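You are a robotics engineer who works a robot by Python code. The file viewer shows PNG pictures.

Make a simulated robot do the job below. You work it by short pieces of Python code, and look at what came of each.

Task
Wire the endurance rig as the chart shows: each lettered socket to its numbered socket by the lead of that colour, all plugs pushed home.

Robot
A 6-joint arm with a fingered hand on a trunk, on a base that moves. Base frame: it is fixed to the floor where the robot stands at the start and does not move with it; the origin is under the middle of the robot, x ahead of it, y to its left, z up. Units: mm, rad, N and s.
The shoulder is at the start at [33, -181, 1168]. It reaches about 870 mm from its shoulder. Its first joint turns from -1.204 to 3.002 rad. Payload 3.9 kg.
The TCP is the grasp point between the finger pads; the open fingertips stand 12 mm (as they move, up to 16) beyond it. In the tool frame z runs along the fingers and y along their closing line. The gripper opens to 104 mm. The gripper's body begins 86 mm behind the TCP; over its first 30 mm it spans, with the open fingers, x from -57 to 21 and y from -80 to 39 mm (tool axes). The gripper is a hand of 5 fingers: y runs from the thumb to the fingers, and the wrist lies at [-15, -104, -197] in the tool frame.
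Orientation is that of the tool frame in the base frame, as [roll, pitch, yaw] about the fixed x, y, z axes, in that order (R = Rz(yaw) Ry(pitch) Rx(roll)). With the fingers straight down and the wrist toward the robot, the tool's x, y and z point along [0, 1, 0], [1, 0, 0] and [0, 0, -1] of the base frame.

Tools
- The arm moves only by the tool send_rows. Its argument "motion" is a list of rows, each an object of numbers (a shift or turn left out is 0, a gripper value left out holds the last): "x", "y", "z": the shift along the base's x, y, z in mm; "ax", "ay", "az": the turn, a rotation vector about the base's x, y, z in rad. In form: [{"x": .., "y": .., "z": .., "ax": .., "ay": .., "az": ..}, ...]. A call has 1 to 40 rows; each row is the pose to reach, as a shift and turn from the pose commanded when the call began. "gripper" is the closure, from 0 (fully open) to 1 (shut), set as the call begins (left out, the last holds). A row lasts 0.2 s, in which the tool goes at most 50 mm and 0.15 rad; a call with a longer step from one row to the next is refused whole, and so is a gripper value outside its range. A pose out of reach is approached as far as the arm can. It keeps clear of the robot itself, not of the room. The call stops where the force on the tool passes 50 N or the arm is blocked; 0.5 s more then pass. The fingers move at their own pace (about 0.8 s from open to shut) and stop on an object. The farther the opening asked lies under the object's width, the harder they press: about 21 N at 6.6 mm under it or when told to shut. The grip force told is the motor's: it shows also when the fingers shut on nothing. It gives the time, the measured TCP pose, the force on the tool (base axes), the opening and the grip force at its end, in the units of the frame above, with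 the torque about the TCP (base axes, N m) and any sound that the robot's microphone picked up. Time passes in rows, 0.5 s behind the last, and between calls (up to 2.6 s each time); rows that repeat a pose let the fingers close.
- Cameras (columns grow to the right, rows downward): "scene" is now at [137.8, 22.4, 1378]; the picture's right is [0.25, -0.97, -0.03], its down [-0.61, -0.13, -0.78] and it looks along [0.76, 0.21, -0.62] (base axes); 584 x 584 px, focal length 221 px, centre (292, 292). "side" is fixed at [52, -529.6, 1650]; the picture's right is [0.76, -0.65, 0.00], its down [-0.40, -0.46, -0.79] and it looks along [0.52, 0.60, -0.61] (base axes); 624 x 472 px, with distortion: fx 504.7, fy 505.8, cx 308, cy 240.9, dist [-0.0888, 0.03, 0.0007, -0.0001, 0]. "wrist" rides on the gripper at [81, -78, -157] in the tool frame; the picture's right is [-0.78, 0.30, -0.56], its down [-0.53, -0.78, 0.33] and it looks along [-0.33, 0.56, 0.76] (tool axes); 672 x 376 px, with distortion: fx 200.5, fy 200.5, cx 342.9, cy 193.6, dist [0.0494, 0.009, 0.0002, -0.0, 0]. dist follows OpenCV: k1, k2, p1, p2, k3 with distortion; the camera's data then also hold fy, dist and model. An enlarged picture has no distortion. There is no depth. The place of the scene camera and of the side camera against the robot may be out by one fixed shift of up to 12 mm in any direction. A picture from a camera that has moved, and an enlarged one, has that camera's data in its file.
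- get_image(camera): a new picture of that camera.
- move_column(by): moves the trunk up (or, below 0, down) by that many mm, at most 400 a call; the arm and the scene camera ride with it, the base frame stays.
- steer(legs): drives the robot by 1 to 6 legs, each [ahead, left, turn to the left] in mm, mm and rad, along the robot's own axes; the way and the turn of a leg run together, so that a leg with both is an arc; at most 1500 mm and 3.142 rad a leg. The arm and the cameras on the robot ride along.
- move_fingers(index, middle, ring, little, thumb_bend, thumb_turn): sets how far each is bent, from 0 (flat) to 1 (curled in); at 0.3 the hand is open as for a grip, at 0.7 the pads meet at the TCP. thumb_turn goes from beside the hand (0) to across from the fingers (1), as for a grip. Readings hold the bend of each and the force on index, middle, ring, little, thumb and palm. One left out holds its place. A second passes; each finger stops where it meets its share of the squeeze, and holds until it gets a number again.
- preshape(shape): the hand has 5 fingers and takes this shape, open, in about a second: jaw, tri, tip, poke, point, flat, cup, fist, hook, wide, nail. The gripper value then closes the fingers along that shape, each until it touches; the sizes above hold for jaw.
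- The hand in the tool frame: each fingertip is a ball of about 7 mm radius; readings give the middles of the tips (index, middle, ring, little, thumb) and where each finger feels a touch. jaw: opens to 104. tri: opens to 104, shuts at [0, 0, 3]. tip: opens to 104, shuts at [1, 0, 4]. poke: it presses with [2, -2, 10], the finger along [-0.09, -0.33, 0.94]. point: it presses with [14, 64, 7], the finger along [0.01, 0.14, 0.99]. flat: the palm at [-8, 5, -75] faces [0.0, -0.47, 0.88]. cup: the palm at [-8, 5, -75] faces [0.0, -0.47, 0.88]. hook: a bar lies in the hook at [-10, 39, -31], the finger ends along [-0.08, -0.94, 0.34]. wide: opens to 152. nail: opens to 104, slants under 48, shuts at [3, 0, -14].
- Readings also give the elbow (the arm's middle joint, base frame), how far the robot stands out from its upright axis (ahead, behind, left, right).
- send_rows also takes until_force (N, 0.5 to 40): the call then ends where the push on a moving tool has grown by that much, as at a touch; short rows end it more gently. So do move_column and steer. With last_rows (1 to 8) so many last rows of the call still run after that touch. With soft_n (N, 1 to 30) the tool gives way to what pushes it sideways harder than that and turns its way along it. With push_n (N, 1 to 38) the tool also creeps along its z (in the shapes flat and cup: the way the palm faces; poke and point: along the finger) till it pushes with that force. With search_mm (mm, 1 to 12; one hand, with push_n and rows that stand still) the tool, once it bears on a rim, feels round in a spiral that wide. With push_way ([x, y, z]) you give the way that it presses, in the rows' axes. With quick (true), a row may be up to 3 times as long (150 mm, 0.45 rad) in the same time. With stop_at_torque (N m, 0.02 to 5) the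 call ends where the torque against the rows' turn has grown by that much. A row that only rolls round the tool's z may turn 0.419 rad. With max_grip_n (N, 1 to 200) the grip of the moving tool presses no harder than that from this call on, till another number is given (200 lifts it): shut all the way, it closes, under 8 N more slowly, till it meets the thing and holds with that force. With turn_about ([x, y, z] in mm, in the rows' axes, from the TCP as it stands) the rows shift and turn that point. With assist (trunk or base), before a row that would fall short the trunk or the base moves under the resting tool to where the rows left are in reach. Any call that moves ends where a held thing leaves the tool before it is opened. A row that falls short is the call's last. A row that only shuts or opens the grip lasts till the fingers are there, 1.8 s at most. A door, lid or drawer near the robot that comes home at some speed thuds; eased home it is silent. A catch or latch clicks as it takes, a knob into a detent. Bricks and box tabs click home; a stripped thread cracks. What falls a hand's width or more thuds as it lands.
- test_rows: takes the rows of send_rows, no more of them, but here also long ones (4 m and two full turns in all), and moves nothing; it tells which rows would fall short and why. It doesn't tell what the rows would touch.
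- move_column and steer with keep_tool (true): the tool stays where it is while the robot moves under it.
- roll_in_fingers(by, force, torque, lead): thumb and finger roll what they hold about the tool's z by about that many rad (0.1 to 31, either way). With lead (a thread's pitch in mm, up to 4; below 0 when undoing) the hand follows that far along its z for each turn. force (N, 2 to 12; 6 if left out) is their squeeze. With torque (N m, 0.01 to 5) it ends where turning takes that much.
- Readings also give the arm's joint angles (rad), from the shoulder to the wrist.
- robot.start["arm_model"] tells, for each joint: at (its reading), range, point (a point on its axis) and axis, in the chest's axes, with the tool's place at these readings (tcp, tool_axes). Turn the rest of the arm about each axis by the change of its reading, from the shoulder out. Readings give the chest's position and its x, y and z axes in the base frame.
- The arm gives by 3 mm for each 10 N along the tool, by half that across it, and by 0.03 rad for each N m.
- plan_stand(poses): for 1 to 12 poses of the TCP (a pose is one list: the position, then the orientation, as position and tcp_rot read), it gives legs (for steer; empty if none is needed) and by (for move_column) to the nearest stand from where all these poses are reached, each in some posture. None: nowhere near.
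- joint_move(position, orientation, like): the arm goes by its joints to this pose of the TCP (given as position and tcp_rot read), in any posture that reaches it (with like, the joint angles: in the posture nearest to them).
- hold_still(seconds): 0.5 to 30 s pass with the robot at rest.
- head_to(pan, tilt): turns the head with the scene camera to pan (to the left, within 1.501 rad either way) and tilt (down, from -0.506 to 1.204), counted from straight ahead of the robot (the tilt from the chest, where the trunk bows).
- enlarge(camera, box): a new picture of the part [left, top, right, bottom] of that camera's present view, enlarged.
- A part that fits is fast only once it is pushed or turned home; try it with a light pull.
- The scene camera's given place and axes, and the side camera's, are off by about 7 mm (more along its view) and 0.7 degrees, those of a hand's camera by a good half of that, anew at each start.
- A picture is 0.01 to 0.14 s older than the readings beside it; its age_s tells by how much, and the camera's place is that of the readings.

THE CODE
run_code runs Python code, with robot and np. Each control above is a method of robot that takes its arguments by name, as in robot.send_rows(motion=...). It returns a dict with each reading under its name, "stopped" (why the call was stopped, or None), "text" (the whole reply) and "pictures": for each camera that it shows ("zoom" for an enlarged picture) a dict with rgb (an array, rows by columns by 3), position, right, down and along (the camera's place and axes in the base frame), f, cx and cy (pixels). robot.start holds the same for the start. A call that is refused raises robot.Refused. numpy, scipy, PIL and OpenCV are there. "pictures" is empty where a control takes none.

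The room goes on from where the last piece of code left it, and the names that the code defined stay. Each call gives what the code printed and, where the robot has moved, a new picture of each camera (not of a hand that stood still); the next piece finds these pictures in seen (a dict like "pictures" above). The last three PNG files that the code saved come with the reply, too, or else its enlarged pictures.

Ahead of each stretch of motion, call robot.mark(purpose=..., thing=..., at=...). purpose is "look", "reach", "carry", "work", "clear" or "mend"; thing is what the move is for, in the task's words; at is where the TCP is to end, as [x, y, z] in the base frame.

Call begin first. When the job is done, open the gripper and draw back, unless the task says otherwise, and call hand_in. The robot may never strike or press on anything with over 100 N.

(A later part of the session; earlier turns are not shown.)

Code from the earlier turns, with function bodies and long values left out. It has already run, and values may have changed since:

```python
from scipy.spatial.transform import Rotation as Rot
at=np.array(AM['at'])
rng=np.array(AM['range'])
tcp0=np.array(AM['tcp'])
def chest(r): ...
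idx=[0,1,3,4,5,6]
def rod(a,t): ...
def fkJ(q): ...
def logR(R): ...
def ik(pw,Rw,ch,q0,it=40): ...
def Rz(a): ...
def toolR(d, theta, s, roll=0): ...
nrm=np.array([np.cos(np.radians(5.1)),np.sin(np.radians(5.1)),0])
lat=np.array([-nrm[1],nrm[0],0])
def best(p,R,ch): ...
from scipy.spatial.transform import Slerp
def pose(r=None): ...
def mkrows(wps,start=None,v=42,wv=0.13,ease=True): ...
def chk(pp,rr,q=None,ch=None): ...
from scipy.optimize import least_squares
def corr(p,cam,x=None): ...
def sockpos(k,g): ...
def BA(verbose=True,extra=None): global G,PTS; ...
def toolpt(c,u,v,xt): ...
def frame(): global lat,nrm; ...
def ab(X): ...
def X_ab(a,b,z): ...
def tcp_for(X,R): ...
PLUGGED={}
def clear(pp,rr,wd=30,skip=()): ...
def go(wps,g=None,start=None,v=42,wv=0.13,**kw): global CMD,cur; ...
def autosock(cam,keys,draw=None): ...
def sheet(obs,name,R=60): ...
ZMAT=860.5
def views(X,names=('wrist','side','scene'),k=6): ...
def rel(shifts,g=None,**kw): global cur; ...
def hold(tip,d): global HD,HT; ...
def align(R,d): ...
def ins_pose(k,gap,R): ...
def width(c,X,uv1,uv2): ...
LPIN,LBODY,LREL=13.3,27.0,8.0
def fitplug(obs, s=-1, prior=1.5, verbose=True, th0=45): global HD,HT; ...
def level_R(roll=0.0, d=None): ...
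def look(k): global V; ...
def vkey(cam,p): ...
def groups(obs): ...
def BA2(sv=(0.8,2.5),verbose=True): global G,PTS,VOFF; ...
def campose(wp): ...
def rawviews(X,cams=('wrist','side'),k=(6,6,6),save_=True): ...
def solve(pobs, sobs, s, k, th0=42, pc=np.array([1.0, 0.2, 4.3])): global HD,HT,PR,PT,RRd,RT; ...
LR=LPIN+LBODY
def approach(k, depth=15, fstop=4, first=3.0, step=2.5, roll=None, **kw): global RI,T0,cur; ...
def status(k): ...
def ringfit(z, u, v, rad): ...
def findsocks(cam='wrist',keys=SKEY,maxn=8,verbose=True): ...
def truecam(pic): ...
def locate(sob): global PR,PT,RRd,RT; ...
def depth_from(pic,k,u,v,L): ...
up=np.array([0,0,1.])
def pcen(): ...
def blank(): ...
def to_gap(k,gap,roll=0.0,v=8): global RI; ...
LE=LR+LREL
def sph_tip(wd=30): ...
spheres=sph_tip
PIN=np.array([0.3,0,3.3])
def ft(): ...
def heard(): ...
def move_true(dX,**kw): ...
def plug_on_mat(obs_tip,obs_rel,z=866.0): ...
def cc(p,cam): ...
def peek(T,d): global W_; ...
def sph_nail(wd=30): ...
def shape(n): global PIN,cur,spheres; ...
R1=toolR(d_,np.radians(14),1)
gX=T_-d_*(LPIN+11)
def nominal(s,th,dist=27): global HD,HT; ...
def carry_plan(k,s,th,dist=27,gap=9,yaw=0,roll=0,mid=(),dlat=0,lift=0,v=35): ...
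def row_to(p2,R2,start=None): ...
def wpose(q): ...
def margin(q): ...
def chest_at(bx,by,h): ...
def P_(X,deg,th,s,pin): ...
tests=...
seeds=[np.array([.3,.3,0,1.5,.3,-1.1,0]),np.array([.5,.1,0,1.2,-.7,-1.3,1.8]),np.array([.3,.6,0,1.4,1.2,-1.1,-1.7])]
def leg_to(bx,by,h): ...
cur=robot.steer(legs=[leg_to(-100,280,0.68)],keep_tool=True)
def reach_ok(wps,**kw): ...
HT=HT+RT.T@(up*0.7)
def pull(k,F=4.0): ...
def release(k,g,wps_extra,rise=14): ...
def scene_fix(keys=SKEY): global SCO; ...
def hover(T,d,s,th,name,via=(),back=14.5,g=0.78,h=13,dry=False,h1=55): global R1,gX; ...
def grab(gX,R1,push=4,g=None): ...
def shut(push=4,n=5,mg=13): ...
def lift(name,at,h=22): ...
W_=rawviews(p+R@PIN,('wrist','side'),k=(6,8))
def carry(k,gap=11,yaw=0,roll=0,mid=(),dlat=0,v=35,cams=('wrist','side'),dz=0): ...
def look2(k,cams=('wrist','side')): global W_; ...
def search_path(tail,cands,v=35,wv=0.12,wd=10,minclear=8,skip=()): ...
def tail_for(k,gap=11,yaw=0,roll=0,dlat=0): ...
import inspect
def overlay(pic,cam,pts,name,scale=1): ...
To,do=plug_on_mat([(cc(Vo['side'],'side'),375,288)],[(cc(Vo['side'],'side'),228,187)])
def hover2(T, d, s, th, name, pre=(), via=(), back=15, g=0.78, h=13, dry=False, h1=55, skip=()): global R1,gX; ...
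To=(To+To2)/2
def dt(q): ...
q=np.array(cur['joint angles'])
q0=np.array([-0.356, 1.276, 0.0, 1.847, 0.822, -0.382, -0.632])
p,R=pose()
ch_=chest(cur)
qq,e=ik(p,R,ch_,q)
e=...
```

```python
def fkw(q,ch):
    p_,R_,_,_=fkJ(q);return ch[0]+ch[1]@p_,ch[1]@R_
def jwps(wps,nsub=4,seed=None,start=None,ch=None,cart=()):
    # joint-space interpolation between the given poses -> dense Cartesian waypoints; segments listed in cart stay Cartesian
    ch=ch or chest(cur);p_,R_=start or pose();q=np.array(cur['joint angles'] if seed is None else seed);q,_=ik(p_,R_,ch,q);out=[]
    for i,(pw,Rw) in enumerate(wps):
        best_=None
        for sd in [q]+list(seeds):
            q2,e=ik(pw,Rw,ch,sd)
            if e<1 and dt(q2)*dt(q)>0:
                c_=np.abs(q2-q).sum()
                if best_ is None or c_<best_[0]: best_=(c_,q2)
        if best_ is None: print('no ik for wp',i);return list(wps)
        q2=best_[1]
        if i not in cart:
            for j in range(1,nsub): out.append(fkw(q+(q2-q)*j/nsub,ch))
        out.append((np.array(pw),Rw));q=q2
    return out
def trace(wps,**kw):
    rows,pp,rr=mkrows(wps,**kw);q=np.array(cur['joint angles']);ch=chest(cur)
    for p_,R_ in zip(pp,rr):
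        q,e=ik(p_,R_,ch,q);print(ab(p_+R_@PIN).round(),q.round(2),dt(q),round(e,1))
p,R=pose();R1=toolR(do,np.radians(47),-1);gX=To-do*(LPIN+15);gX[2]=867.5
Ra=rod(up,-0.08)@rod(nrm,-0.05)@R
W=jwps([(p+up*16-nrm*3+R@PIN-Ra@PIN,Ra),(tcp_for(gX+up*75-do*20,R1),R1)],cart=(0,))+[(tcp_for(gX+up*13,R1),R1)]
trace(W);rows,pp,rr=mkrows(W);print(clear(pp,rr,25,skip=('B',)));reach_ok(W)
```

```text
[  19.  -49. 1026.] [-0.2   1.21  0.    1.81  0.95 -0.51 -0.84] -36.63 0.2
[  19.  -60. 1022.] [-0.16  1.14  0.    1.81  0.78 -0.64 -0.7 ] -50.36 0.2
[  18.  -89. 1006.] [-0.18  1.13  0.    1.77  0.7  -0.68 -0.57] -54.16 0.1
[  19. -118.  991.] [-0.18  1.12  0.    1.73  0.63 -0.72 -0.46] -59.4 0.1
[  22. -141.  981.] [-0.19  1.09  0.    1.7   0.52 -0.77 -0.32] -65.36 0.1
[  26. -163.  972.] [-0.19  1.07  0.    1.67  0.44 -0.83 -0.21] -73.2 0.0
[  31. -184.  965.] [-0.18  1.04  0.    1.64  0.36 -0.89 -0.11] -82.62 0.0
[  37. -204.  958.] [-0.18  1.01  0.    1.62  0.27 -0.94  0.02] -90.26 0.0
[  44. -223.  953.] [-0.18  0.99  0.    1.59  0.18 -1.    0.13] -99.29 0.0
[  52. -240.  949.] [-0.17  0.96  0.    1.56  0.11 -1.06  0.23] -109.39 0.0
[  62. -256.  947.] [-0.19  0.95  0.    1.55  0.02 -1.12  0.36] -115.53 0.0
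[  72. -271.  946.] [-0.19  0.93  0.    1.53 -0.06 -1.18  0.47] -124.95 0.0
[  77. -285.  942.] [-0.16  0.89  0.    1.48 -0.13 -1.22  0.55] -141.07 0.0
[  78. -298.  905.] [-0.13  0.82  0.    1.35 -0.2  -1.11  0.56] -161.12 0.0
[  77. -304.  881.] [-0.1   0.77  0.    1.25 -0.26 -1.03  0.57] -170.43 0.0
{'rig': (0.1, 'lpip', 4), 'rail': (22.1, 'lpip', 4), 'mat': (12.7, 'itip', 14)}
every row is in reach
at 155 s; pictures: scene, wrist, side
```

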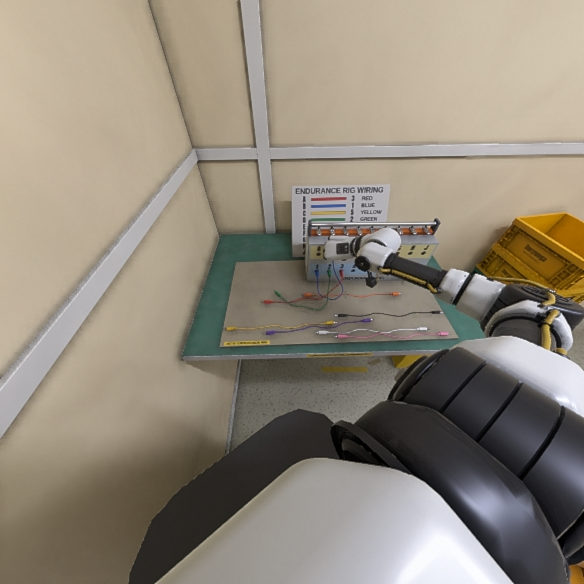

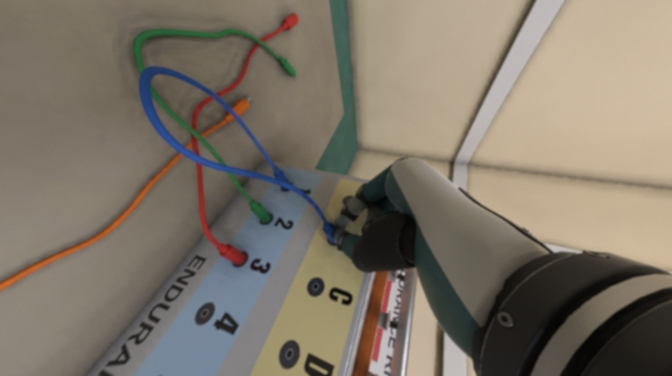

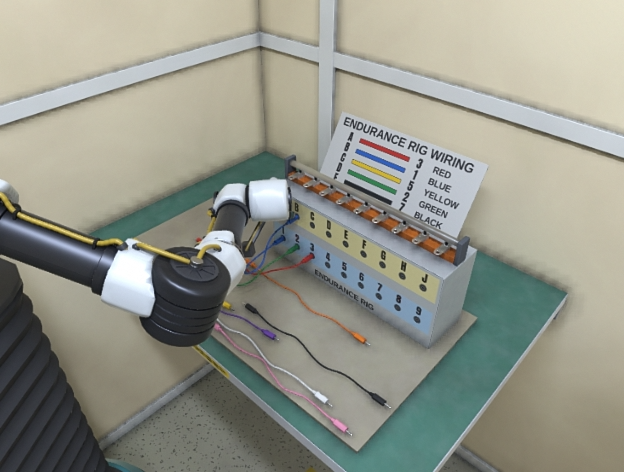

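```python
SL=Slerp([0,1],Rot.from_matrix([Ra,R1]))
def W_of(vias):
    return [(p+up*17-nrm*4+R@PIN-Ra@PIN,Ra)]+[(X_ab(*X)-SL(f).as_matrix()@PIN,SL(f).as_matrix()) for X,f in vias]+[(tcp_for(gX+up*55-do*8,R1),R1),(tcp_for(gX+up*13,R1),R1)]
W=W_of([((34,-72,1028),0.13),((52,-135,995),0.38),((70,-230,958),0.78)])
trace(W);rows,pp,rr=mkrows(W);print(clear(pp,rr,25,skip=()));reach_ok(W)
```

```text
[  19.  -50. 1026.] [-0.21  1.22  0.    1.8   0.96 -0.5  -0.85] -35.51 0.1
[  27.  -57. 1028.] [-0.27  1.23  0.    1.85  0.66 -0.52 -0.51] -29.56 0.2
[  35.  -75. 1028.] [-0.48  1.38  0.    1.84  0.27 -0.43  0.07] -4.1 0.3
[  42.  -95. 1019.] [-0.54  1.39  0.    1.83  0.09 -0.5   0.32] 0.0 2.3
[  48. -117. 1005.] [-0.58  1.38  0.    1.81 -0.01 -0.57  0.48] -0.0 1.0
[  53. -138.  994.] [-0.53  1.27  0.    1.81 -0.01 -0.68  0.43] -14.6 0.3
[  57. -158.  986.] [-0.47  1.18  0.    1.8  -0.01 -0.78  0.4 ] -31.57 0.1
[  61. -176.  979.] [-0.42  1.11  0.    1.78 -0.03 -0.88  0.4 ] -47.86 0.0
[  65. -195.  972.] [-0.37  1.05  0.    1.75 -0.05 -0.97  0.42] -64.77 0.0
[  68. -215.  964.] [-0.32  1.    0.    1.71 -0.08 -1.04  0.44] -82.75 0.0
[  71. -237.  955.] [-0.28  0.95  0.    1.64 -0.1  -1.09  0.47] -101.3 0.0
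[  74. -266.  944.] [-0.25  0.94  0.    1.56 -0.11 -1.12  0.52] -115.73 0.0
[  76. -291.  930.] [-0.19  0.89  0.    1.46 -0.14 -1.15  0.55] -138.34 0.0
[  77. -302.  901.] [-0.13  0.82  0.    1.33 -0.21 -1.09  0.56] -161.59 0.0
[  77. -304.  880.] [-0.1   0.77  0.    1.25 -0.26 -1.03  0.57] -170.44 0.0
{'rig': (10.1, 'itip', 0), 'rail': (32.1, 'itip', 0), 'mat': (12.7, 'itip', 14), 'plugB': (8.7, 'itip', 2)}
would fall short: row 3, 4, 5, 6, 7 (row 3: the arm can't take that pose from this posture; short by 7.0 mm and 0.035 rad; another posture of the arm reaches the last pose; with assist the robot looks
at 155 s; pictures: scene, wrist, side
```

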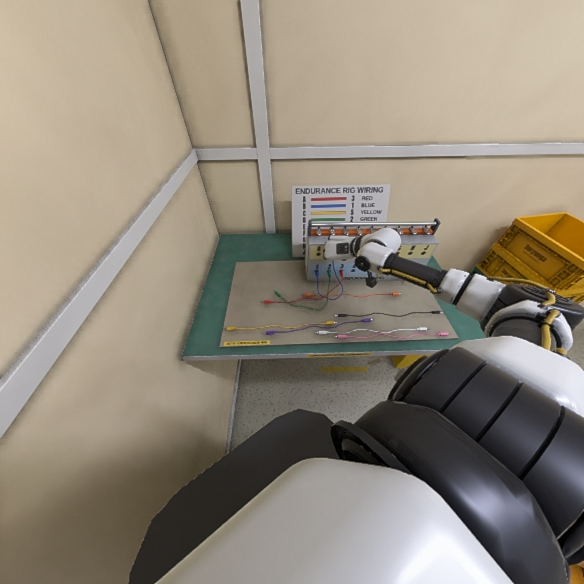

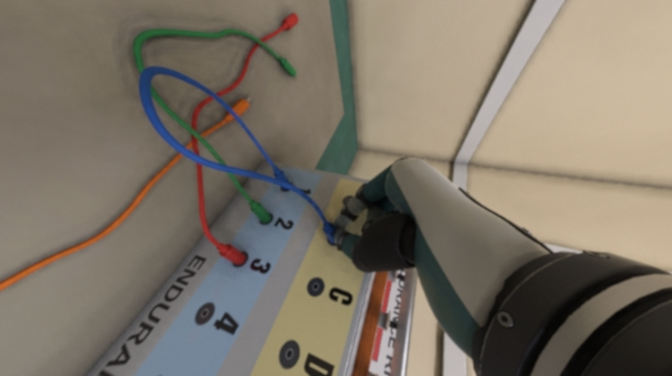

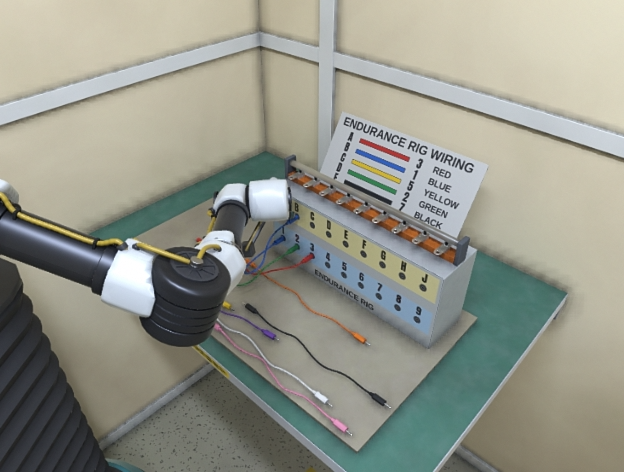

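```python
from scipy.sparse import lil_matrix
AIR={}   # cords that hang in the air, polylines in (a,b,z)
def abv(X):
    D=np.atleast_2d(X)-G[:3];return np.stack([-D@nrm,D@lat,np.atleast_2d(X)[:,2]],1)
def uloop(k1,k2,amax=160,sag=25):
    s1,s2=ab(sockpos(k1,G)),ab(sockpos(k2,G));t=np.linspace(0,1,25);w_=0.5-0.5*np.cos(np.pi*t);bul=np.sin(np.pi*t)**0.7
    return np.stack([36+(amax-36)*bul,s1[1]+(s2[1]-s1[1])*w_,s1[2]+(s2[2]-s1[2])*w_-sag*bul**2],1)
def dists(Q,r_,skip=()):
    def box(lo,hi):
        d_=np.maximum(lo-Q,Q-hi);return np.linalg.norm(np.maximum(0,d_),axis=1)+np.minimum(0,d_.max(1))-r_
    ds={'rig':box(np.array([-118,-422,700]),np.array([0,38,G[2]+44])),'rail':box(np.array([-80,-425,900]),np.array([-22,42,G[2]+99])),'mat':Q[:,2]-ZMAT-r_-10}
    pl=[np.sqrt((Q[:,0]-np.clip(Q[:,0],0,36))**2+(Q[:,1]-s_[1])**2+(Q[:,2]-s_[2])**2)-7-r_ for s_ in [ab(sockpos(k,G)) for k in PLUGGED if k not in skip]]
    ds['plugs']=np.min(pl,0)
    cs=[v_ for k,v_ in AIR.items() if k not in skip]
    ds['cords']=np.linalg.norm(Q[:,None]-np.vstack(cs)[None],axis=2).min(1)-3-r_ if cs else Q[:,0]*0+99
    return ds
def opt_path(A_,B_,N=12,wd=25,held=False,cmin=16,dmin=22,skip=(),init=None,ch=None,qA=None,extra=None):
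    ch=ch or chest(cur);q0,_=ik(*A_,ch,np.array(cur['joint angles']) if qA is None else qA)
    Wd=jwps([B_],nsub=N,start=A_,ch=ch,seed=q0) if init is None else None
    if init is not None:
        _,pp,rr=mkrows(list(init)+[B_],start=A_,ease=False);ii=np.round(np.linspace(0,len(pp),N+1)[1:]).astype(int)-1;Wd=[(pp[max(i,0)],rr[max(i,0)]) for i in ii]
    Qs=[q0]
    for w_ in Wd: Qs.append(ik(*w_,ch,Qs[-1])[0])
    Qs=np.array(Qs);sg=np.sign(dt(q0))
    if init is not None and (ik(*B_,ch,Qs[-1])[1]>1 or dt(Qs[-1])*sg<0): Qs[-1]=ik(*B_,ch,best(*B_,ch)[0])[0]
    S=spheres(wd);A=np.array(list(S.values()),float)
    if held: A=np.vstack([A,[list(HT-HD*L)+[r_] for L,r_ in ((2,3),(19,7),(35,7),(50,4))]])
    def node(q):
        p_,R_,J,_=fkJ(q);pw=ch[0]+ch[1]@p_;Rw=ch[1]@R_;Q=abv(pw+A[:,:3]@Rw.T);ds=dists(Q,A[:,3],skip)
        return pw+Rw@PIN,Rw,np.array([d_.min() for d_ in ds.values()]),sg*np.linalg.det(J)/1e12,margin(q),ds
    e0,e1=node(Qs[0]),node(Qs[-1]);tt=np.arange(N+1)
    need=np.minimum(cmin,np.minimum(e0[2][None]+7*tt[:,None],e1[2][None]+7*(N-tt[:,None])));dneed=min(dmin,e0[3],e1[3])
    def full(x_):
        Q_=Qs.copy();Q_[1:-1][:,idx]=x_.reshape(N-1,6);return Q_
    def res(x_):
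        Q_=full(x_);nd=[e0]+[node(q) for q in Q_[1:-1]]+[e1]
        D=np.array([np.r_[(nd[i+1][0]-nd[i][0])/42,logR(nd[i+1][1]@nd[i][1].T)/0.16,(Q_[i+1]-Q_[i])[idx]/0.5] for i in range(N)]);out=[]
        for i in range(1,N):
            ex=extra(ab(nd[i][0]),i/N) if extra else 0
            out.append(np.r_[D[i-1],D[i],2*(D[i]-D[i-1]),np.maximum(0,need[i]-nd[i][2])*1.2,max(0,dneed-nd[i][3])*0.6,max(0,0.08-nd[i][4])*100,ex])
        return np.concatenate(out)
    x0=Qs[1:-1][:,idx].ravel();m=len(res(x0))//(N-1);Sp=lil_matrix((m*(N-1),6*(N-1)))
    for i in range(N-1): Sp[i*m:(i+1)*m,max(0,i-1)*6:min(N-1,i+2)*6]=1
    r_=least_squares(res,x0,jac_sparsity=Sp,max_nfev=60,diff_step=None,x_scale=0.1);Q_=full(r_.x)
    return [fkw(q,ch) for q in Q_[1:-1]]+[B_]
def report(wps,wd=25,held=False,skip=(),verbose=False,**kw):
    rows,pp,rr=mkrows(wps,**kw);q=np.array(cur['joint angles']);ch=chest(cur);S=spheres(wd);names=list(S);A=np.array(list(S.values()),float)
    if held: A=np.vstack([A,[list(HT-HD*L)+[r_] for L,r_ in ((2,3),(19,7),(35,7),(50,4))]]);names+=['pin','body','rear','relief']
    o={};dm=999;mm=9;em=0;dq=0
    for i,(p_,R_) in enumerate(zip(pp,rr)):
        q2,e=ik(p_,R_,ch,q);dq=max(dq,np.abs(q2-q).max());q=q2;dm=min(dm,abs(dt(q)));mm=min(mm,margin(q));em=max(em,e)
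        for k,d_ in dists(abv(p_+A[:,:3]@R_.T),A[:,3],skip).items():
            if k=='mat': d_=d_+10
            if k not in o or d_.min()<o[k][0]: o[k]=(round(float(d_.min()),1),names[d_.argmin()],i)
    print('rows',len(pp),'det',dm,'margin',round(mm,2),'err',round(em,1),'dq',round(dq,2),o)
    print(' pinch',[ab(p_+R_@PIN).round().astype(int).tolist() for p_,R_ in zip(pp,rr)])
    return reach_ok(wps,**kw)
AIR['blue']=uloop('1','B')
import time;t0=time.time()
A_=(p+up*16-nrm*3+R@PIN-Ra@PIN,Ra);B_=(tcp_for(gX+up*50-do*6,R1),R1)
W=[A_]+opt_path(A_,B_,N=11,cmin=14,dmin=26)+[(tcp_for(gX+up*13,R1),R1)]
print(time.time()-t0);report(W)
sp=robot.get_image(camera='wrist')['pictures']['wrist'];overlay(sp,'wrist',[X_ab(*x_) for x_ in AIR['blue']],'a.png');
```

```text
5.275435209274292
rows 15 det 24.52 margin 0.69 err 0.3 dq 0.18 {'rig': (9.8, 'itip', 0), 'rail': (31.8, 'itip', 0), 'mat': (12.7, 'itip', 14), 'plugs': (3.6, 'itip', 1), 'cords': (14.6, 'itip', 1)}
 pinch [[18, -49, 1026], [22, -69, 1025], [26, -102, 1015], [31, -126, 994], [35, -145, 979], [38, -164, 967], [40, -183, 958], [42, -201, 950], [44, -220, 943], [49, -237, 937], [55, -255, 931], [63, -272, 926], [74, -290, 921], [77, -302, 904], [77, -304, 880]]
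every row is in reach
at 155 s; pictures: scene, wrist, side, a.png
```

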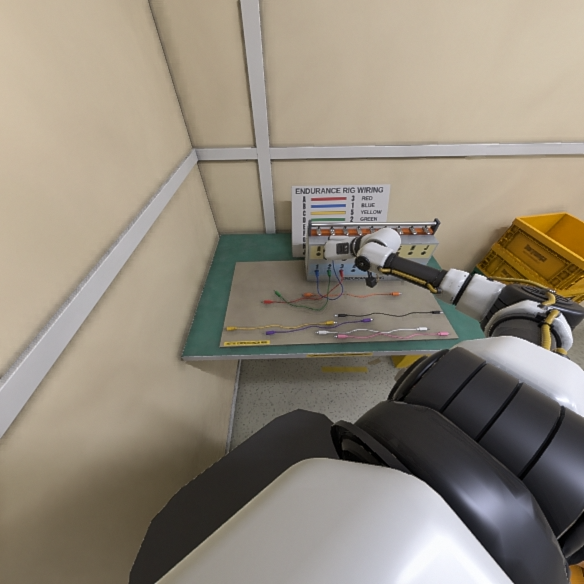

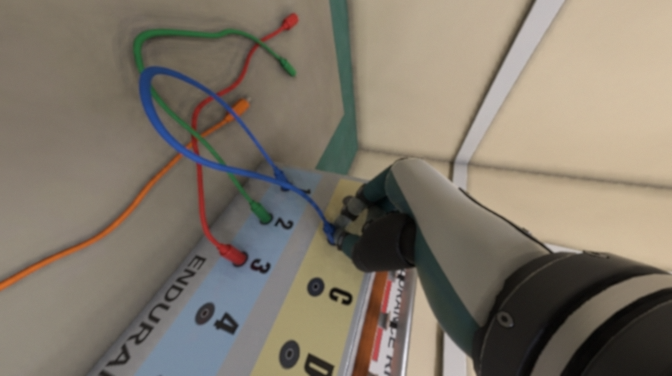

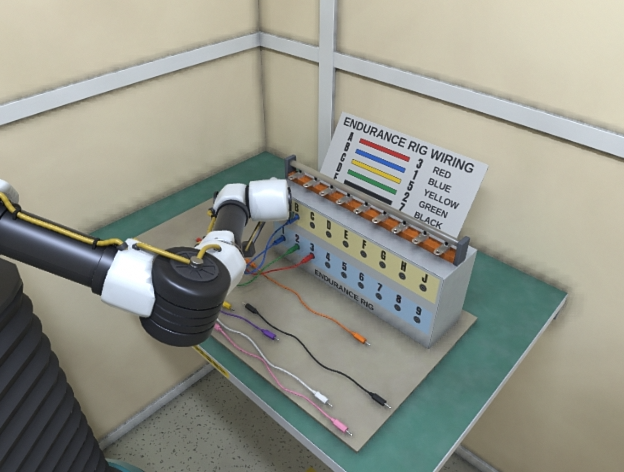

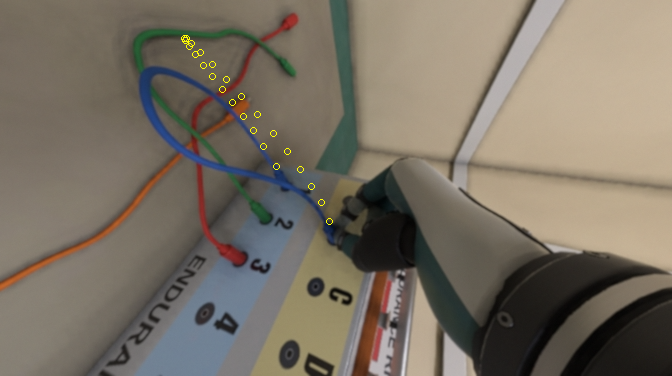

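```python
robot.mark(purpose='reach',thing='orange lead, right plug',at=tcp_for(gX,R1).tolist())
W[0]=(W[0][0]+up*3,W[0][1]);W[1]=(W[1][0]+up*3,W[1][1])
if reach_ok(W):
    go(W,g=0.78);print(heard());peek(To,do)
```

```text
every row is in reach
{'clock': 158.5, 'stopped': None, 'position': [577.9, -76.7, 878.0], 'tcp_rot': [-3.141, 0.812, 1.656], 'wrist_force': [0.4, 0.4, 1.0], 'grip_width': 21.6, 'grasp_force': 0.0, 'joint angles': [-0.127, 0.784, 0.0, 1.279, -0.25, -1.04, 0.586]}
  err [-3.17 -1.23 -4.97] [0.47 0.06 0.07]
[]
wrist fingers [[381.0, 124.0], [312.0, 331.0]] pinch,tip,relief [[306.0, 184.0], [326.0, 256.0], [273.0, 116.0]]
side fingers [[355.0, 210.0], [261.0, 285.0]] pinch,tip,relief [[311.0, 257.0], [397.0, 320.0], [249.0, 219.0]]
at 159 s; pictures: scene, wrist, side, a.png, b.png
```

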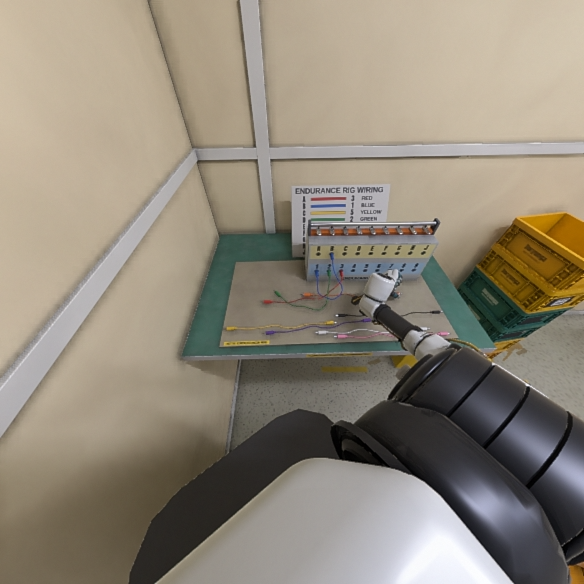

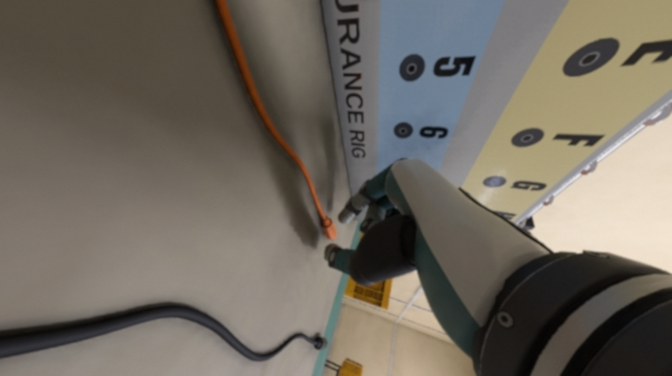

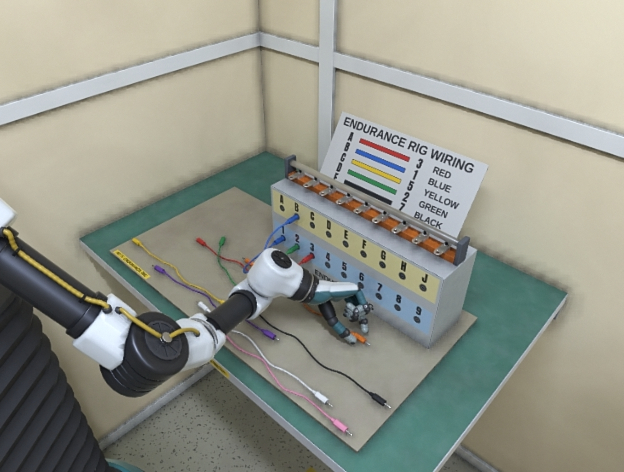

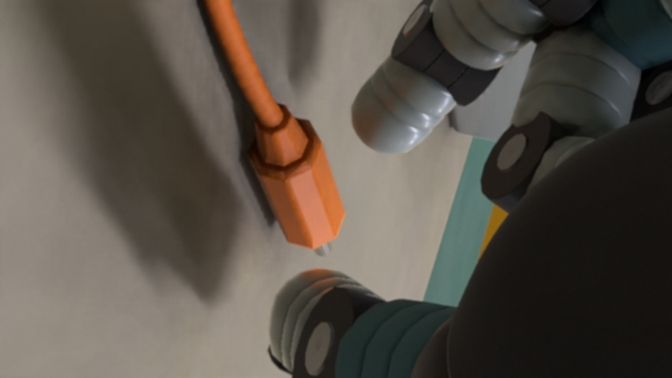

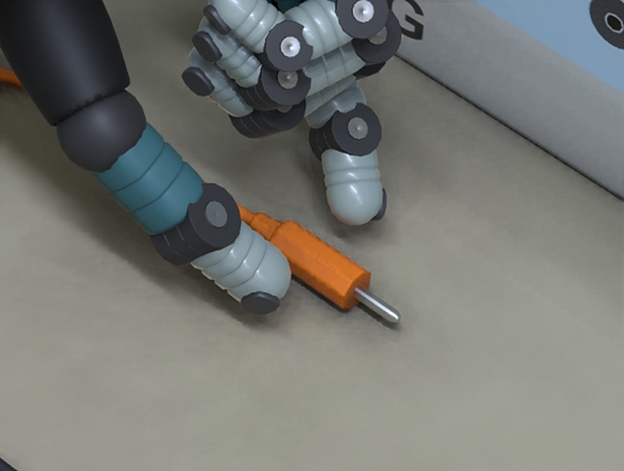

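```python
ok=grab(gX,R1,g=0.82)
if ok:
    shut();print(cur['touch'])
    if min(cur['finger forces'][0],cur['finger forces'][4])>4:
        print(lift('orange lead, right plug',sockpos('4',G)-nrm*40))
        nominal(-1,47,29);look2('4')
```

```text
{'clock': 159.5, 'stopped': None, 'position': [580.5, -74.8, 870.3], 'wrist_force': [0.0, -0.3, -1.0], 'torque': [0.02, -0.01, -0.01], 'grip_width': 15.3, 'grasp_force': 0.0, 'finger forces': [0.1, 0.0, 0.1, 0.1, 0.1, 0.1]}
{'clock': 160.5, 'stopped': None, 'position': [579.8, -74.4, 868.8], 'wrist_force': [-1.0, -1.1, 2.4], 'torque': [-0.01, -0.01, -0.05], 'grip_width': 19.0, 'grasp_force': 0.1, 'finger forces': [1.6, 0.0, 0.0, 0.0, 1.6, 0.1]}
  tips [-0.2, 16.2, 3.6] [-0.8, -17.7, 2.7] touch [[3.4, 18.8, 11.4], None, None, None, [2.7, -21.1, 12.1]]
  pinch [  78.17 -302.5   866.31] target [  77.   -303.69  867.5 ]
{'clock': 162.0, 'stopped': None, 'position': [582.4, -75.7, 870.2], 'wrist_force': [3.2, -0.5, 4.2], 'torque': [-0.05, -0.06, 0.0], 'grip_width': 5.3, 'grasp_force': 13.1, 'finger forces': [14.9, 0.1, 0.1, 0.0, 12.0, 0.0]}
  tips [0.8, 11.4, 5.1] [-0.5, -9.1, 3.2] touch [[1.0, 8.8, 6.3], None, None, None, [0.1, -3.1, 4.8]]
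  pinch [  75.67 -304.02  867.71]
[[1.0, 8.8, 6.3], None, None, None, [0.1, -3.1, 4.8]]
{'clock': 163.9, 'stopped': None, 'position': [581.5, -76.4, 889.8], 'wrist_force': [-1.0, -0.4, 0.1], 'torque': [0.05, 0.04, 0.03], 'grip_width': 5.9, 'grasp_force': 5.9, 'finger forces': [5.8, 0.0, 0.1, 0.0, 6.0, 0.0]}
  tips [0.9, 10.9, 3.4] [0.7, -9.6, 2.7] touch [[1.6, 6.1, 4.4], None, None, None, [1.6, -5.3, 4.9]]
True
wrist tip,front,rear,relief,socket [[353.0, 246.0], [344.0, 214.0], [321.0, 139.0], [312.0, 110.0], [717.0, -1419.0]]
side tip,front,rear,relief,socket [[379.0, 287.0], [338.0, 259.0], [256.0, 203.0], [229.0, 185.0], [29.0, -292.0]]
at 164 s; pictures: scene, wrist, side, a.png, b.png
```

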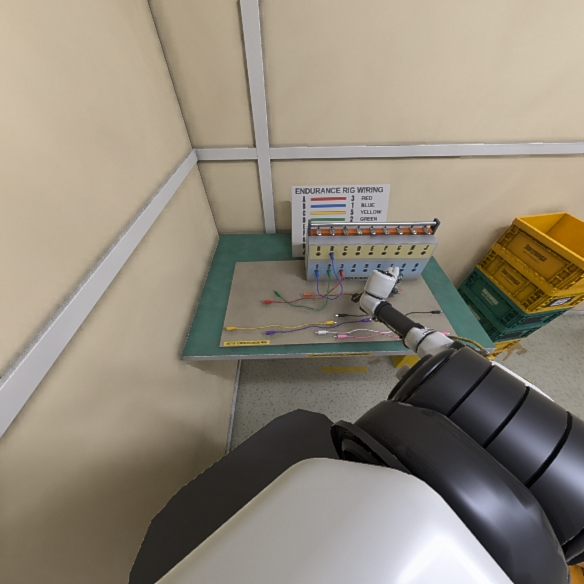

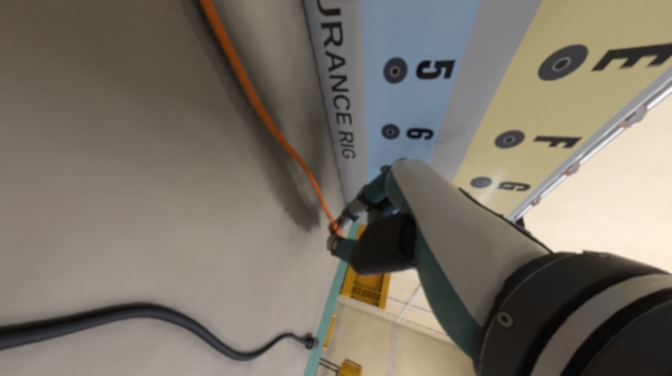

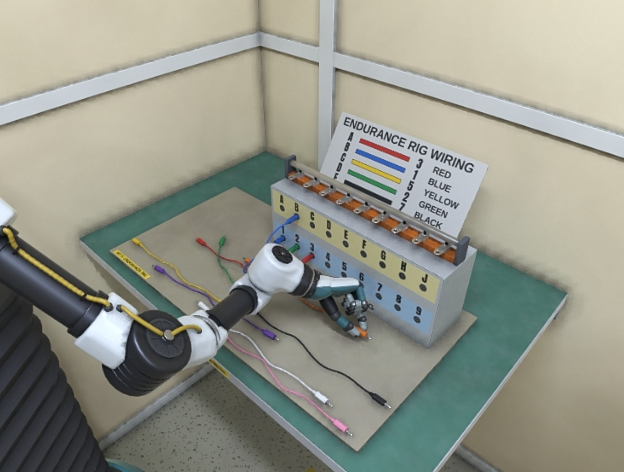

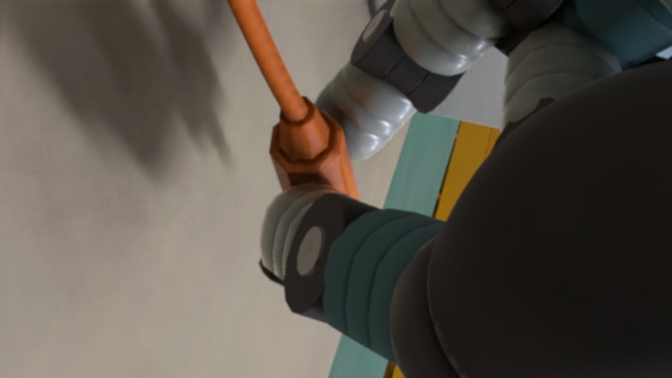

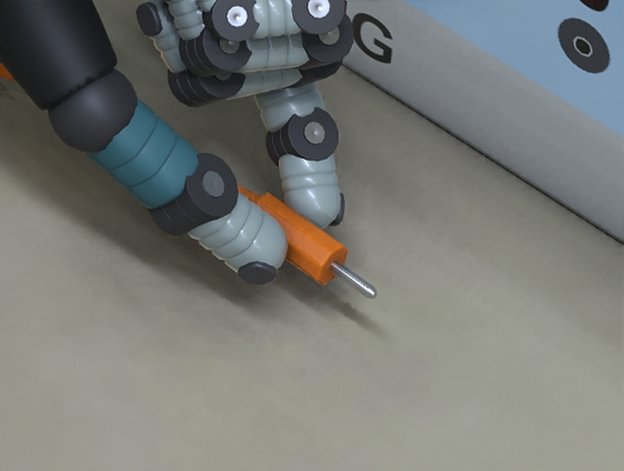

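```python
e=solve([('wrist',W_['wrist'],LE,294,111),('wrist',W_['wrist'],LR,305,146),('side',W_['side'],0,375,294),('side',W_['side'],LPIN,333,265)],findsocks(maxn=4),-1,'4',47,pc=pcen())
def plan_carry(k,gap=11,yaw=0,roll=0,dlat=0,N=10,init=None,cmin=14,extra=None,skip=(),pre=()):
    R3=Rz(np.radians(yaw))@level_R(np.radians(roll));p3=ins_pose(k,gap,R3)+lat*dlat
    A_=pre[-1] if pre else pose();B_=(p3-nrm*10+up*1.5,R3)
    W=list(pre)+opt_path(A_,B_,N=N,wd=10,held=True,cmin=cmin,init=init,extra=extra,skip=skip)+[(p3,R3)]
    ok=report(W,wd=10,held=True,v=35,wv=0.12,skip=skip)
    Rh=level_R(np.radians(roll));print('home',clear([ins_pose(k,-13.3,Rh)],[Rh],10),chk([ins_pose(k,g_,Rh) for g_ in (gap,-20)],[Rh]*2,q=ik(p3,R3,chest(cur),best(p3,R3,chest(cur))[0])[0]))
    return W if ok else None
W=plan_carry('4',yaw=-8,dlat=-2)
```

```text
5 [-0.89  1.17]; E [-2.17  1.29]; 6 [-0.9   0.68]; F [-1.89  0.71]; 
HT [-18.99  -1.64  26.75] theta 44.6 skew -2.1 pinch from tip 30.5 dpose [-0.48  1.15  0.93 -0.88 -0.69  1.02  0.    0.  ]
res [ 0.3  0.8  0.1 -0.9 -0.5 -0.5  0.5  0.3] [-0.  -0.   0.1 -0.2 -0.1  0.2  0.2 -0.1] [-1.2  0.8 -1.1]
tip - socket (a,b,z) [  77.08 -188.96  -33.72] yaw -91.9 pitch 1.8
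rows 15 det 5.62 margin 0.64 err 0.3 dq 0.28 {'rig': (10.0, 'pin', 14), 'rail': (32.0, 'pin', 14), 'mat': (19.0, 'rear', 0), 'plugs': (19.7, 'itip', 14), 'cords': (56.1, 'imcp', 14)}
 pinch [[73, -301, 890], [66, -293, 893], [60, -285, 895], [54, -277, 896], [50, -269, 896], [47, -260, 896], [45, -251, 896], [43, -242, 896], [42, -231, 897], [41, -219, 899], [41, -205, 903], [43, -188, 908], [46, -168, 914], [51, -143, 924], [41, -141, 923]]
every row is in reach
home {'rig': (9.8, 'ttip', 0), 'rail': (35.5, 'lpip', 0), 'mat': (54.9, 'itip', 0), 'plug3': (18.8, 'idip', 0)} {'n': 2, 'margin': 0.62, 'err': 0.1, 'dq': 0.51, 'q': [-0.08, 1.14, 0.0, 1.28, 1.96, -0.63, -2.03]}
at 164 s; pictures: scene, wrist, side, 759_zoom.png, 760_zoom.png, 761_zoom.png
```

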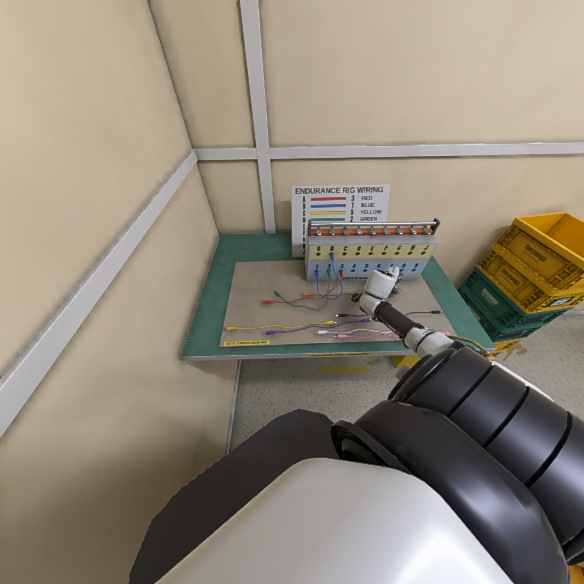

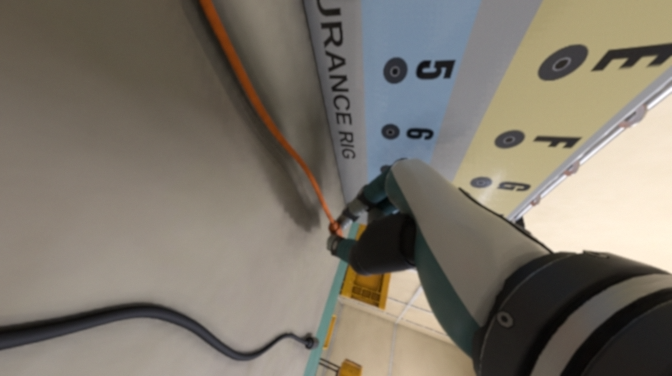

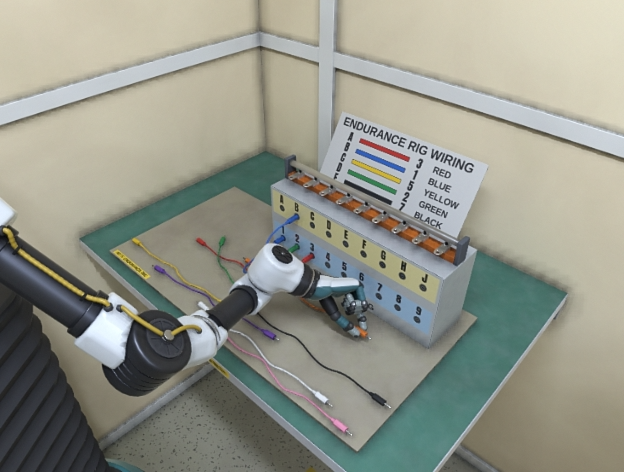

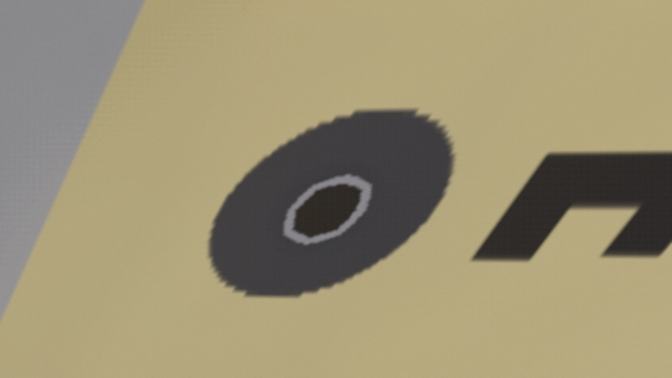

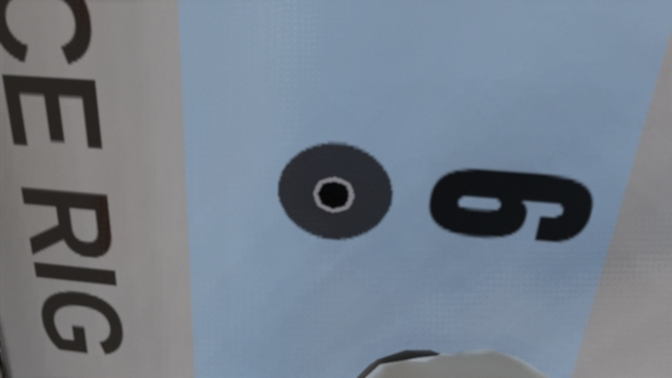

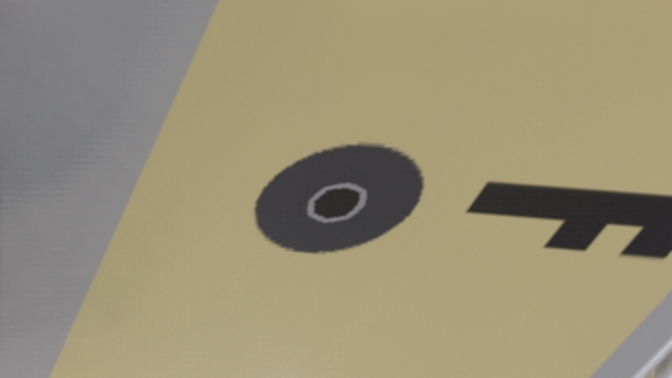

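```python
def posture(k,rolls=(0,-6,-12,-18),yaw=-8,ch=None):
    ch=ch or chest(cur)
    for r_ in rolls:
        Rh=level_R(np.radians(r_));R3=Rz(np.radians(yaw))@Rh;o=[]
        q=np.array(cur['joint angles'])
        q,e=ik(ins_pose(k,-20,Rh),Rh,ch,best(ins_pose(k,-20,Rh),Rh,ch)[0] if best(ins_pose(k,-20,Rh),Rh,ch)[0] is not None else q)
        o.append((dt(q),round(margin(q),2),round(e,1)));qh=q
        for g_,R_ in ((3,Rh),(11,R3),(21,R3)):
            q,e=ik(ins_pose(k,g_,R_),R_,ch,q);o.append((dt(q),round(margin(q),2),round(e,1)))
        print(r_,[tuple(map(float,x_)) for x_ in o],qh.round(2),clear([ins_pose(k,-13.3,Rh)],[Rh],10))
posture('4')
```

```text
0 [(-77.72, 0.9, 0.0), (-52.51, 0.72, 0.2), (-16.74, 0.74, 0.2), (-6.91, 0.65, 0.3)] [-0.08  1.14  0.    1.28  1.96 -0.63 -2.03] {'rig': (9.8, 'ttip', 0), 'rail': (35.5, 'lpip', 0), 'mat': (54.9, 'itip', 0), 'plug3': (18.8, 'idip', 0)}
-6 [(-73.63, 1.05, 0.1), (-43.4, 0.87, 0.1), (-30.12, 0.76, 0.1), (-20.78, 0.67, 0.2)] [-0.1   1.13  0.    1.37  1.71 -0.61 -1.84] {'rig': (9.8, 'ttip', 0), 'rail': (36.1, 'lpip', 0), 'mat': (53.6, 'itip', 0), 'plug3': (16.5, 'idip', 0)}
-12 [(-79.26, 1.05, 0.0), (-48.07, 0.87, 0.2), (-46.97, 0.81, 0.0), (-36.14, 0.73, 0.1)] [-0.1   1.1   0.    1.43  1.45 -0.64 -1.67] {'rig': (9.8, 'ttip', 0), 'rail': (37.0, 'lpip', 0), 'mat': (52.3, 'itip', 0), 'plug3': (14.3, 'idip', 0)}
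-18 [(-91.52, 1.05, 0.0), (-61.61, 0.91, 0.2), (-66.19, 0.87, 0.0), (-54.41, 0.81, 0.0)] [-0.08  1.05  0.    1.47  1.22 -0.71 -1.56] {'rig': (9.8, 'ttip', 0), 'rail': (38.4, 'lpip', 0), 'mat': (50.9, 'itip', 0), 'plug3': (12.2, 'ipip', 0)}
at 164 s; pictures: none, as the robot has not moved
```

```python
W=plan_carry('4',yaw=-8,dlat=-2,roll=-10,cmin=18)
def do_carry(W,k,name,cams=('wrist','side')):
    robot.mark(purpose='carry',thing=name,at=W[-1][0].tolist())
    go(W,v=35,wv=0.12);ft();print(cur['finger forces'],heard());look2(k,cams)
if W: do_carry(W,'4','orange lead, right plug to socket 4')
```

```text
rows 14 det 29.05 margin 0.69 err 0.2 dq 0.19 {'rig': (10.0, 'pin', 13), 'rail': (32.0, 'pin', 13), 'mat': (19.2, 'rear', 0), 'plugs': (17.9, 'idip', 13), 'cords': (43.9, 'lmcp', 13)}
 pinch [[73, -298, 890], [68, -286, 894], [63, -273, 898], [58, -261, 900], [54, -248, 902], [51, -235, 904], [48, -223, 905], [47, -210, 907], [46, -197, 909], [46, -184, 911], [46, -171, 914], [48, -157, 918], [51, -142, 924], [41, -141, 923]]
every row is in reach
home {'rig': (9.8, 'ttip', 0), 'rail': (36.7, 'lpip', 0), 'mat': (52.7, 'itip', 0), 'plug3': (15.0, 'idip', 0)} {'n': 2, 'margin': 0.8, 'err': 0.0, 'dq': 0.48, 'q': [-0.1, 1.11, 0.0, 1.41, 1.53, -0.62, -1.72]}
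{'clock': 167.2, 'stopped': None, 'position': [603.8, 88.2, 925.1], 'tcp_rot': [-2.902, 0.758, -2.989], 'wrist_force': [-0.4, 1.0, 0.7], 'grip_width': 4.2, 'grasp_force': 6.2, 'joint angles': [-0.4, 1.211, 0.0, 1.639, 1.105, -0.354, -1.08]}
  err [ 2.29 -0.03 -0.  ] [ 0.07 -0.02  0.21]
  tips [1.5, 10.3, 5.0] [-0.2, -10.4, 1.9] touch [[2.2, 6.1, 5.8], None, None, None, [1.8, -4.4, 5.0]]
[5.8, 0.0, 0.0, 0.0, 5.6, 0.0] []
wrist tip,front,rear,relief,socket [[358.0, 254.0], [346.0, 219.0], [317.0, 138.0], [306.0, 108.0], [372.0, 263.0]]
side tip,front,rear,relief,socket [[376.0, 210.0], [339.0, 229.0], [262.0, 269.0], [236.0, 282.0], [395.0, 191.0]]
at 167 s; pictures: scene, wrist, side, a.png, b.png
```

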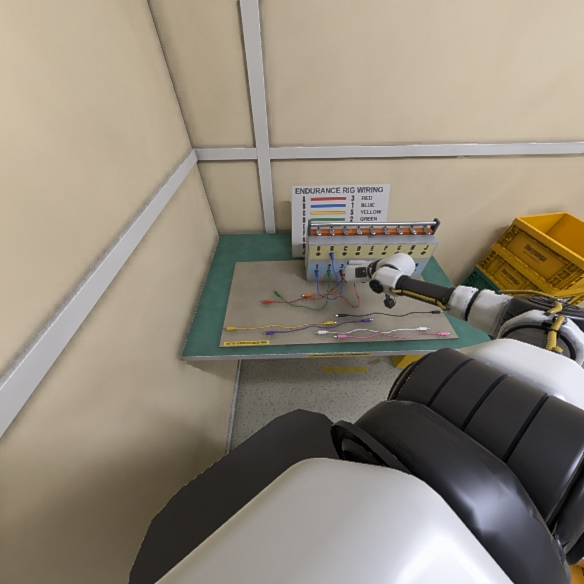

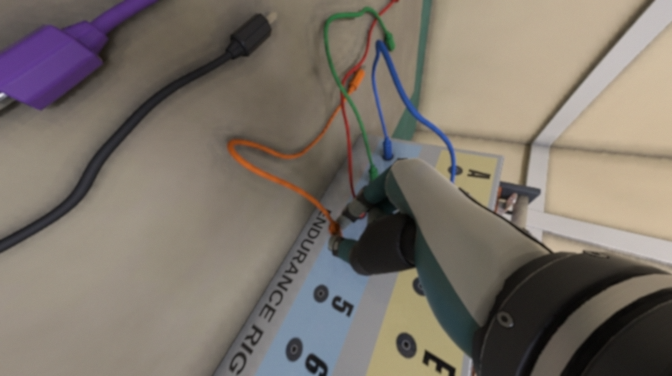

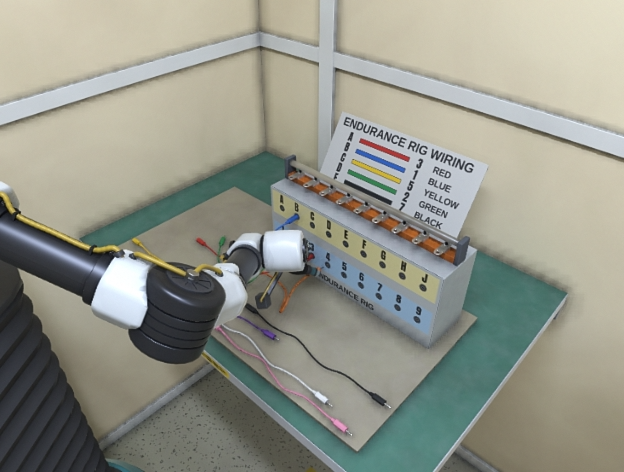

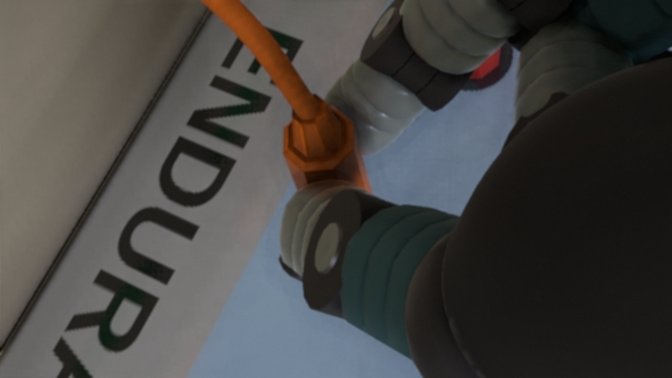

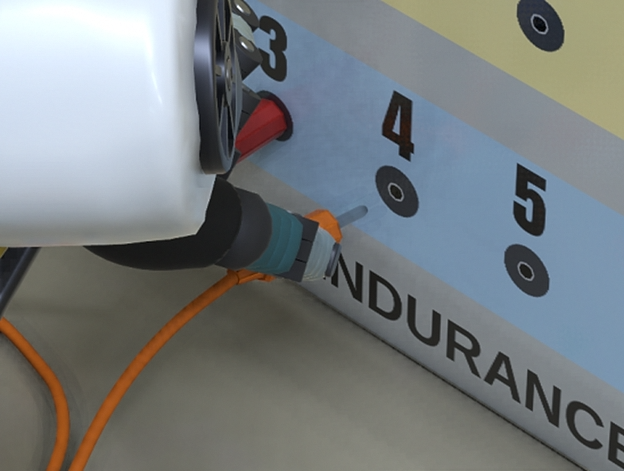

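```python
e=solve([('wrist',W_['wrist'],LE,308,110),('wrist',W_['wrist'],LR,318,142),('side',W_['side'],0,366,209),('side',W_['side'],LE,238,276)],findsocks(maxn=5)+[('side',W_['side'],'4',396,191)],-1,'4',46,pc=pcen())
def ins(k,name,lim=4.5):
    robot.mark(purpose='work',thing=name,at=ins_pose(k,-13.3,align(RT,nrm)).tolist())
    approach(k,depth=12,fstop=4,first=2.5,step=2.0);look2(k)
if abs(e[1])<6 and abs(e[2])<6: ins('4','orange plug into socket 4')
```

```text
E [-1.14  1.64]; D [-2.22  1.83]; 5 [-1.34  1.45]; 6 [-1.44  1.58]; A [0.35 1.31]; 
HT [-17.52   1.88  29.39] theta 48.4 skew 2.7 pinch from tip 31.2 dpose [ 0.02  1.74  0.45 -4.6  -0.54 -1.49  0.    0.  ]
res [ 0.2  1.7 -0.3 -0.9  0.5 -0.4 -1.4 -0.1] [-0.7  0.7  3.9 -0.2 -0.2 -0.5 -0.6 -0.9 -1.6  0.1 -1.   0.3] [-1.4 -0.  -1.3]
tip - socket (a,b,z) [ 8.28  2.98 -2.99] yaw -3.7 pitch -4.6
{'clock': 169.6, 'stopped': "stopped in row 9: the force on the tool changed by as much as was asked; the commanded pose now lies on the row's line, as far along as the tool got", 'wrist_force': [-1.3, -0.3, 0.9], 'torque': [-0.01, -0.05, -0.02], 'grasp_force': 12.0, 'finger forces': [11.0, 0.0, 0.0, 0.1, 10.1, 0.1]}
tip - socket [-7.48  0.22  0.38] force (in,lat,z) [-1.32 -0.19  0.9 ] touch [[1.9, 6.1, 5.0], None, None, None, [2.6, -5.1, 4.3]] []
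wrist tip,front,rear,relief,socket [[356.0, 240.0], [346.0, 212.0], [323.0, 145.0], [315.0, 120.0], [355.0, 218.0]]
side tip,front,rear,relief,socket [[369.0, 205.0], [336.0, 228.0], [270.0, 274.0], [248.0, 289.0], [347.0, 215.0]]
at 170 s; pictures: scene, wrist, side, a.png, b.png
```

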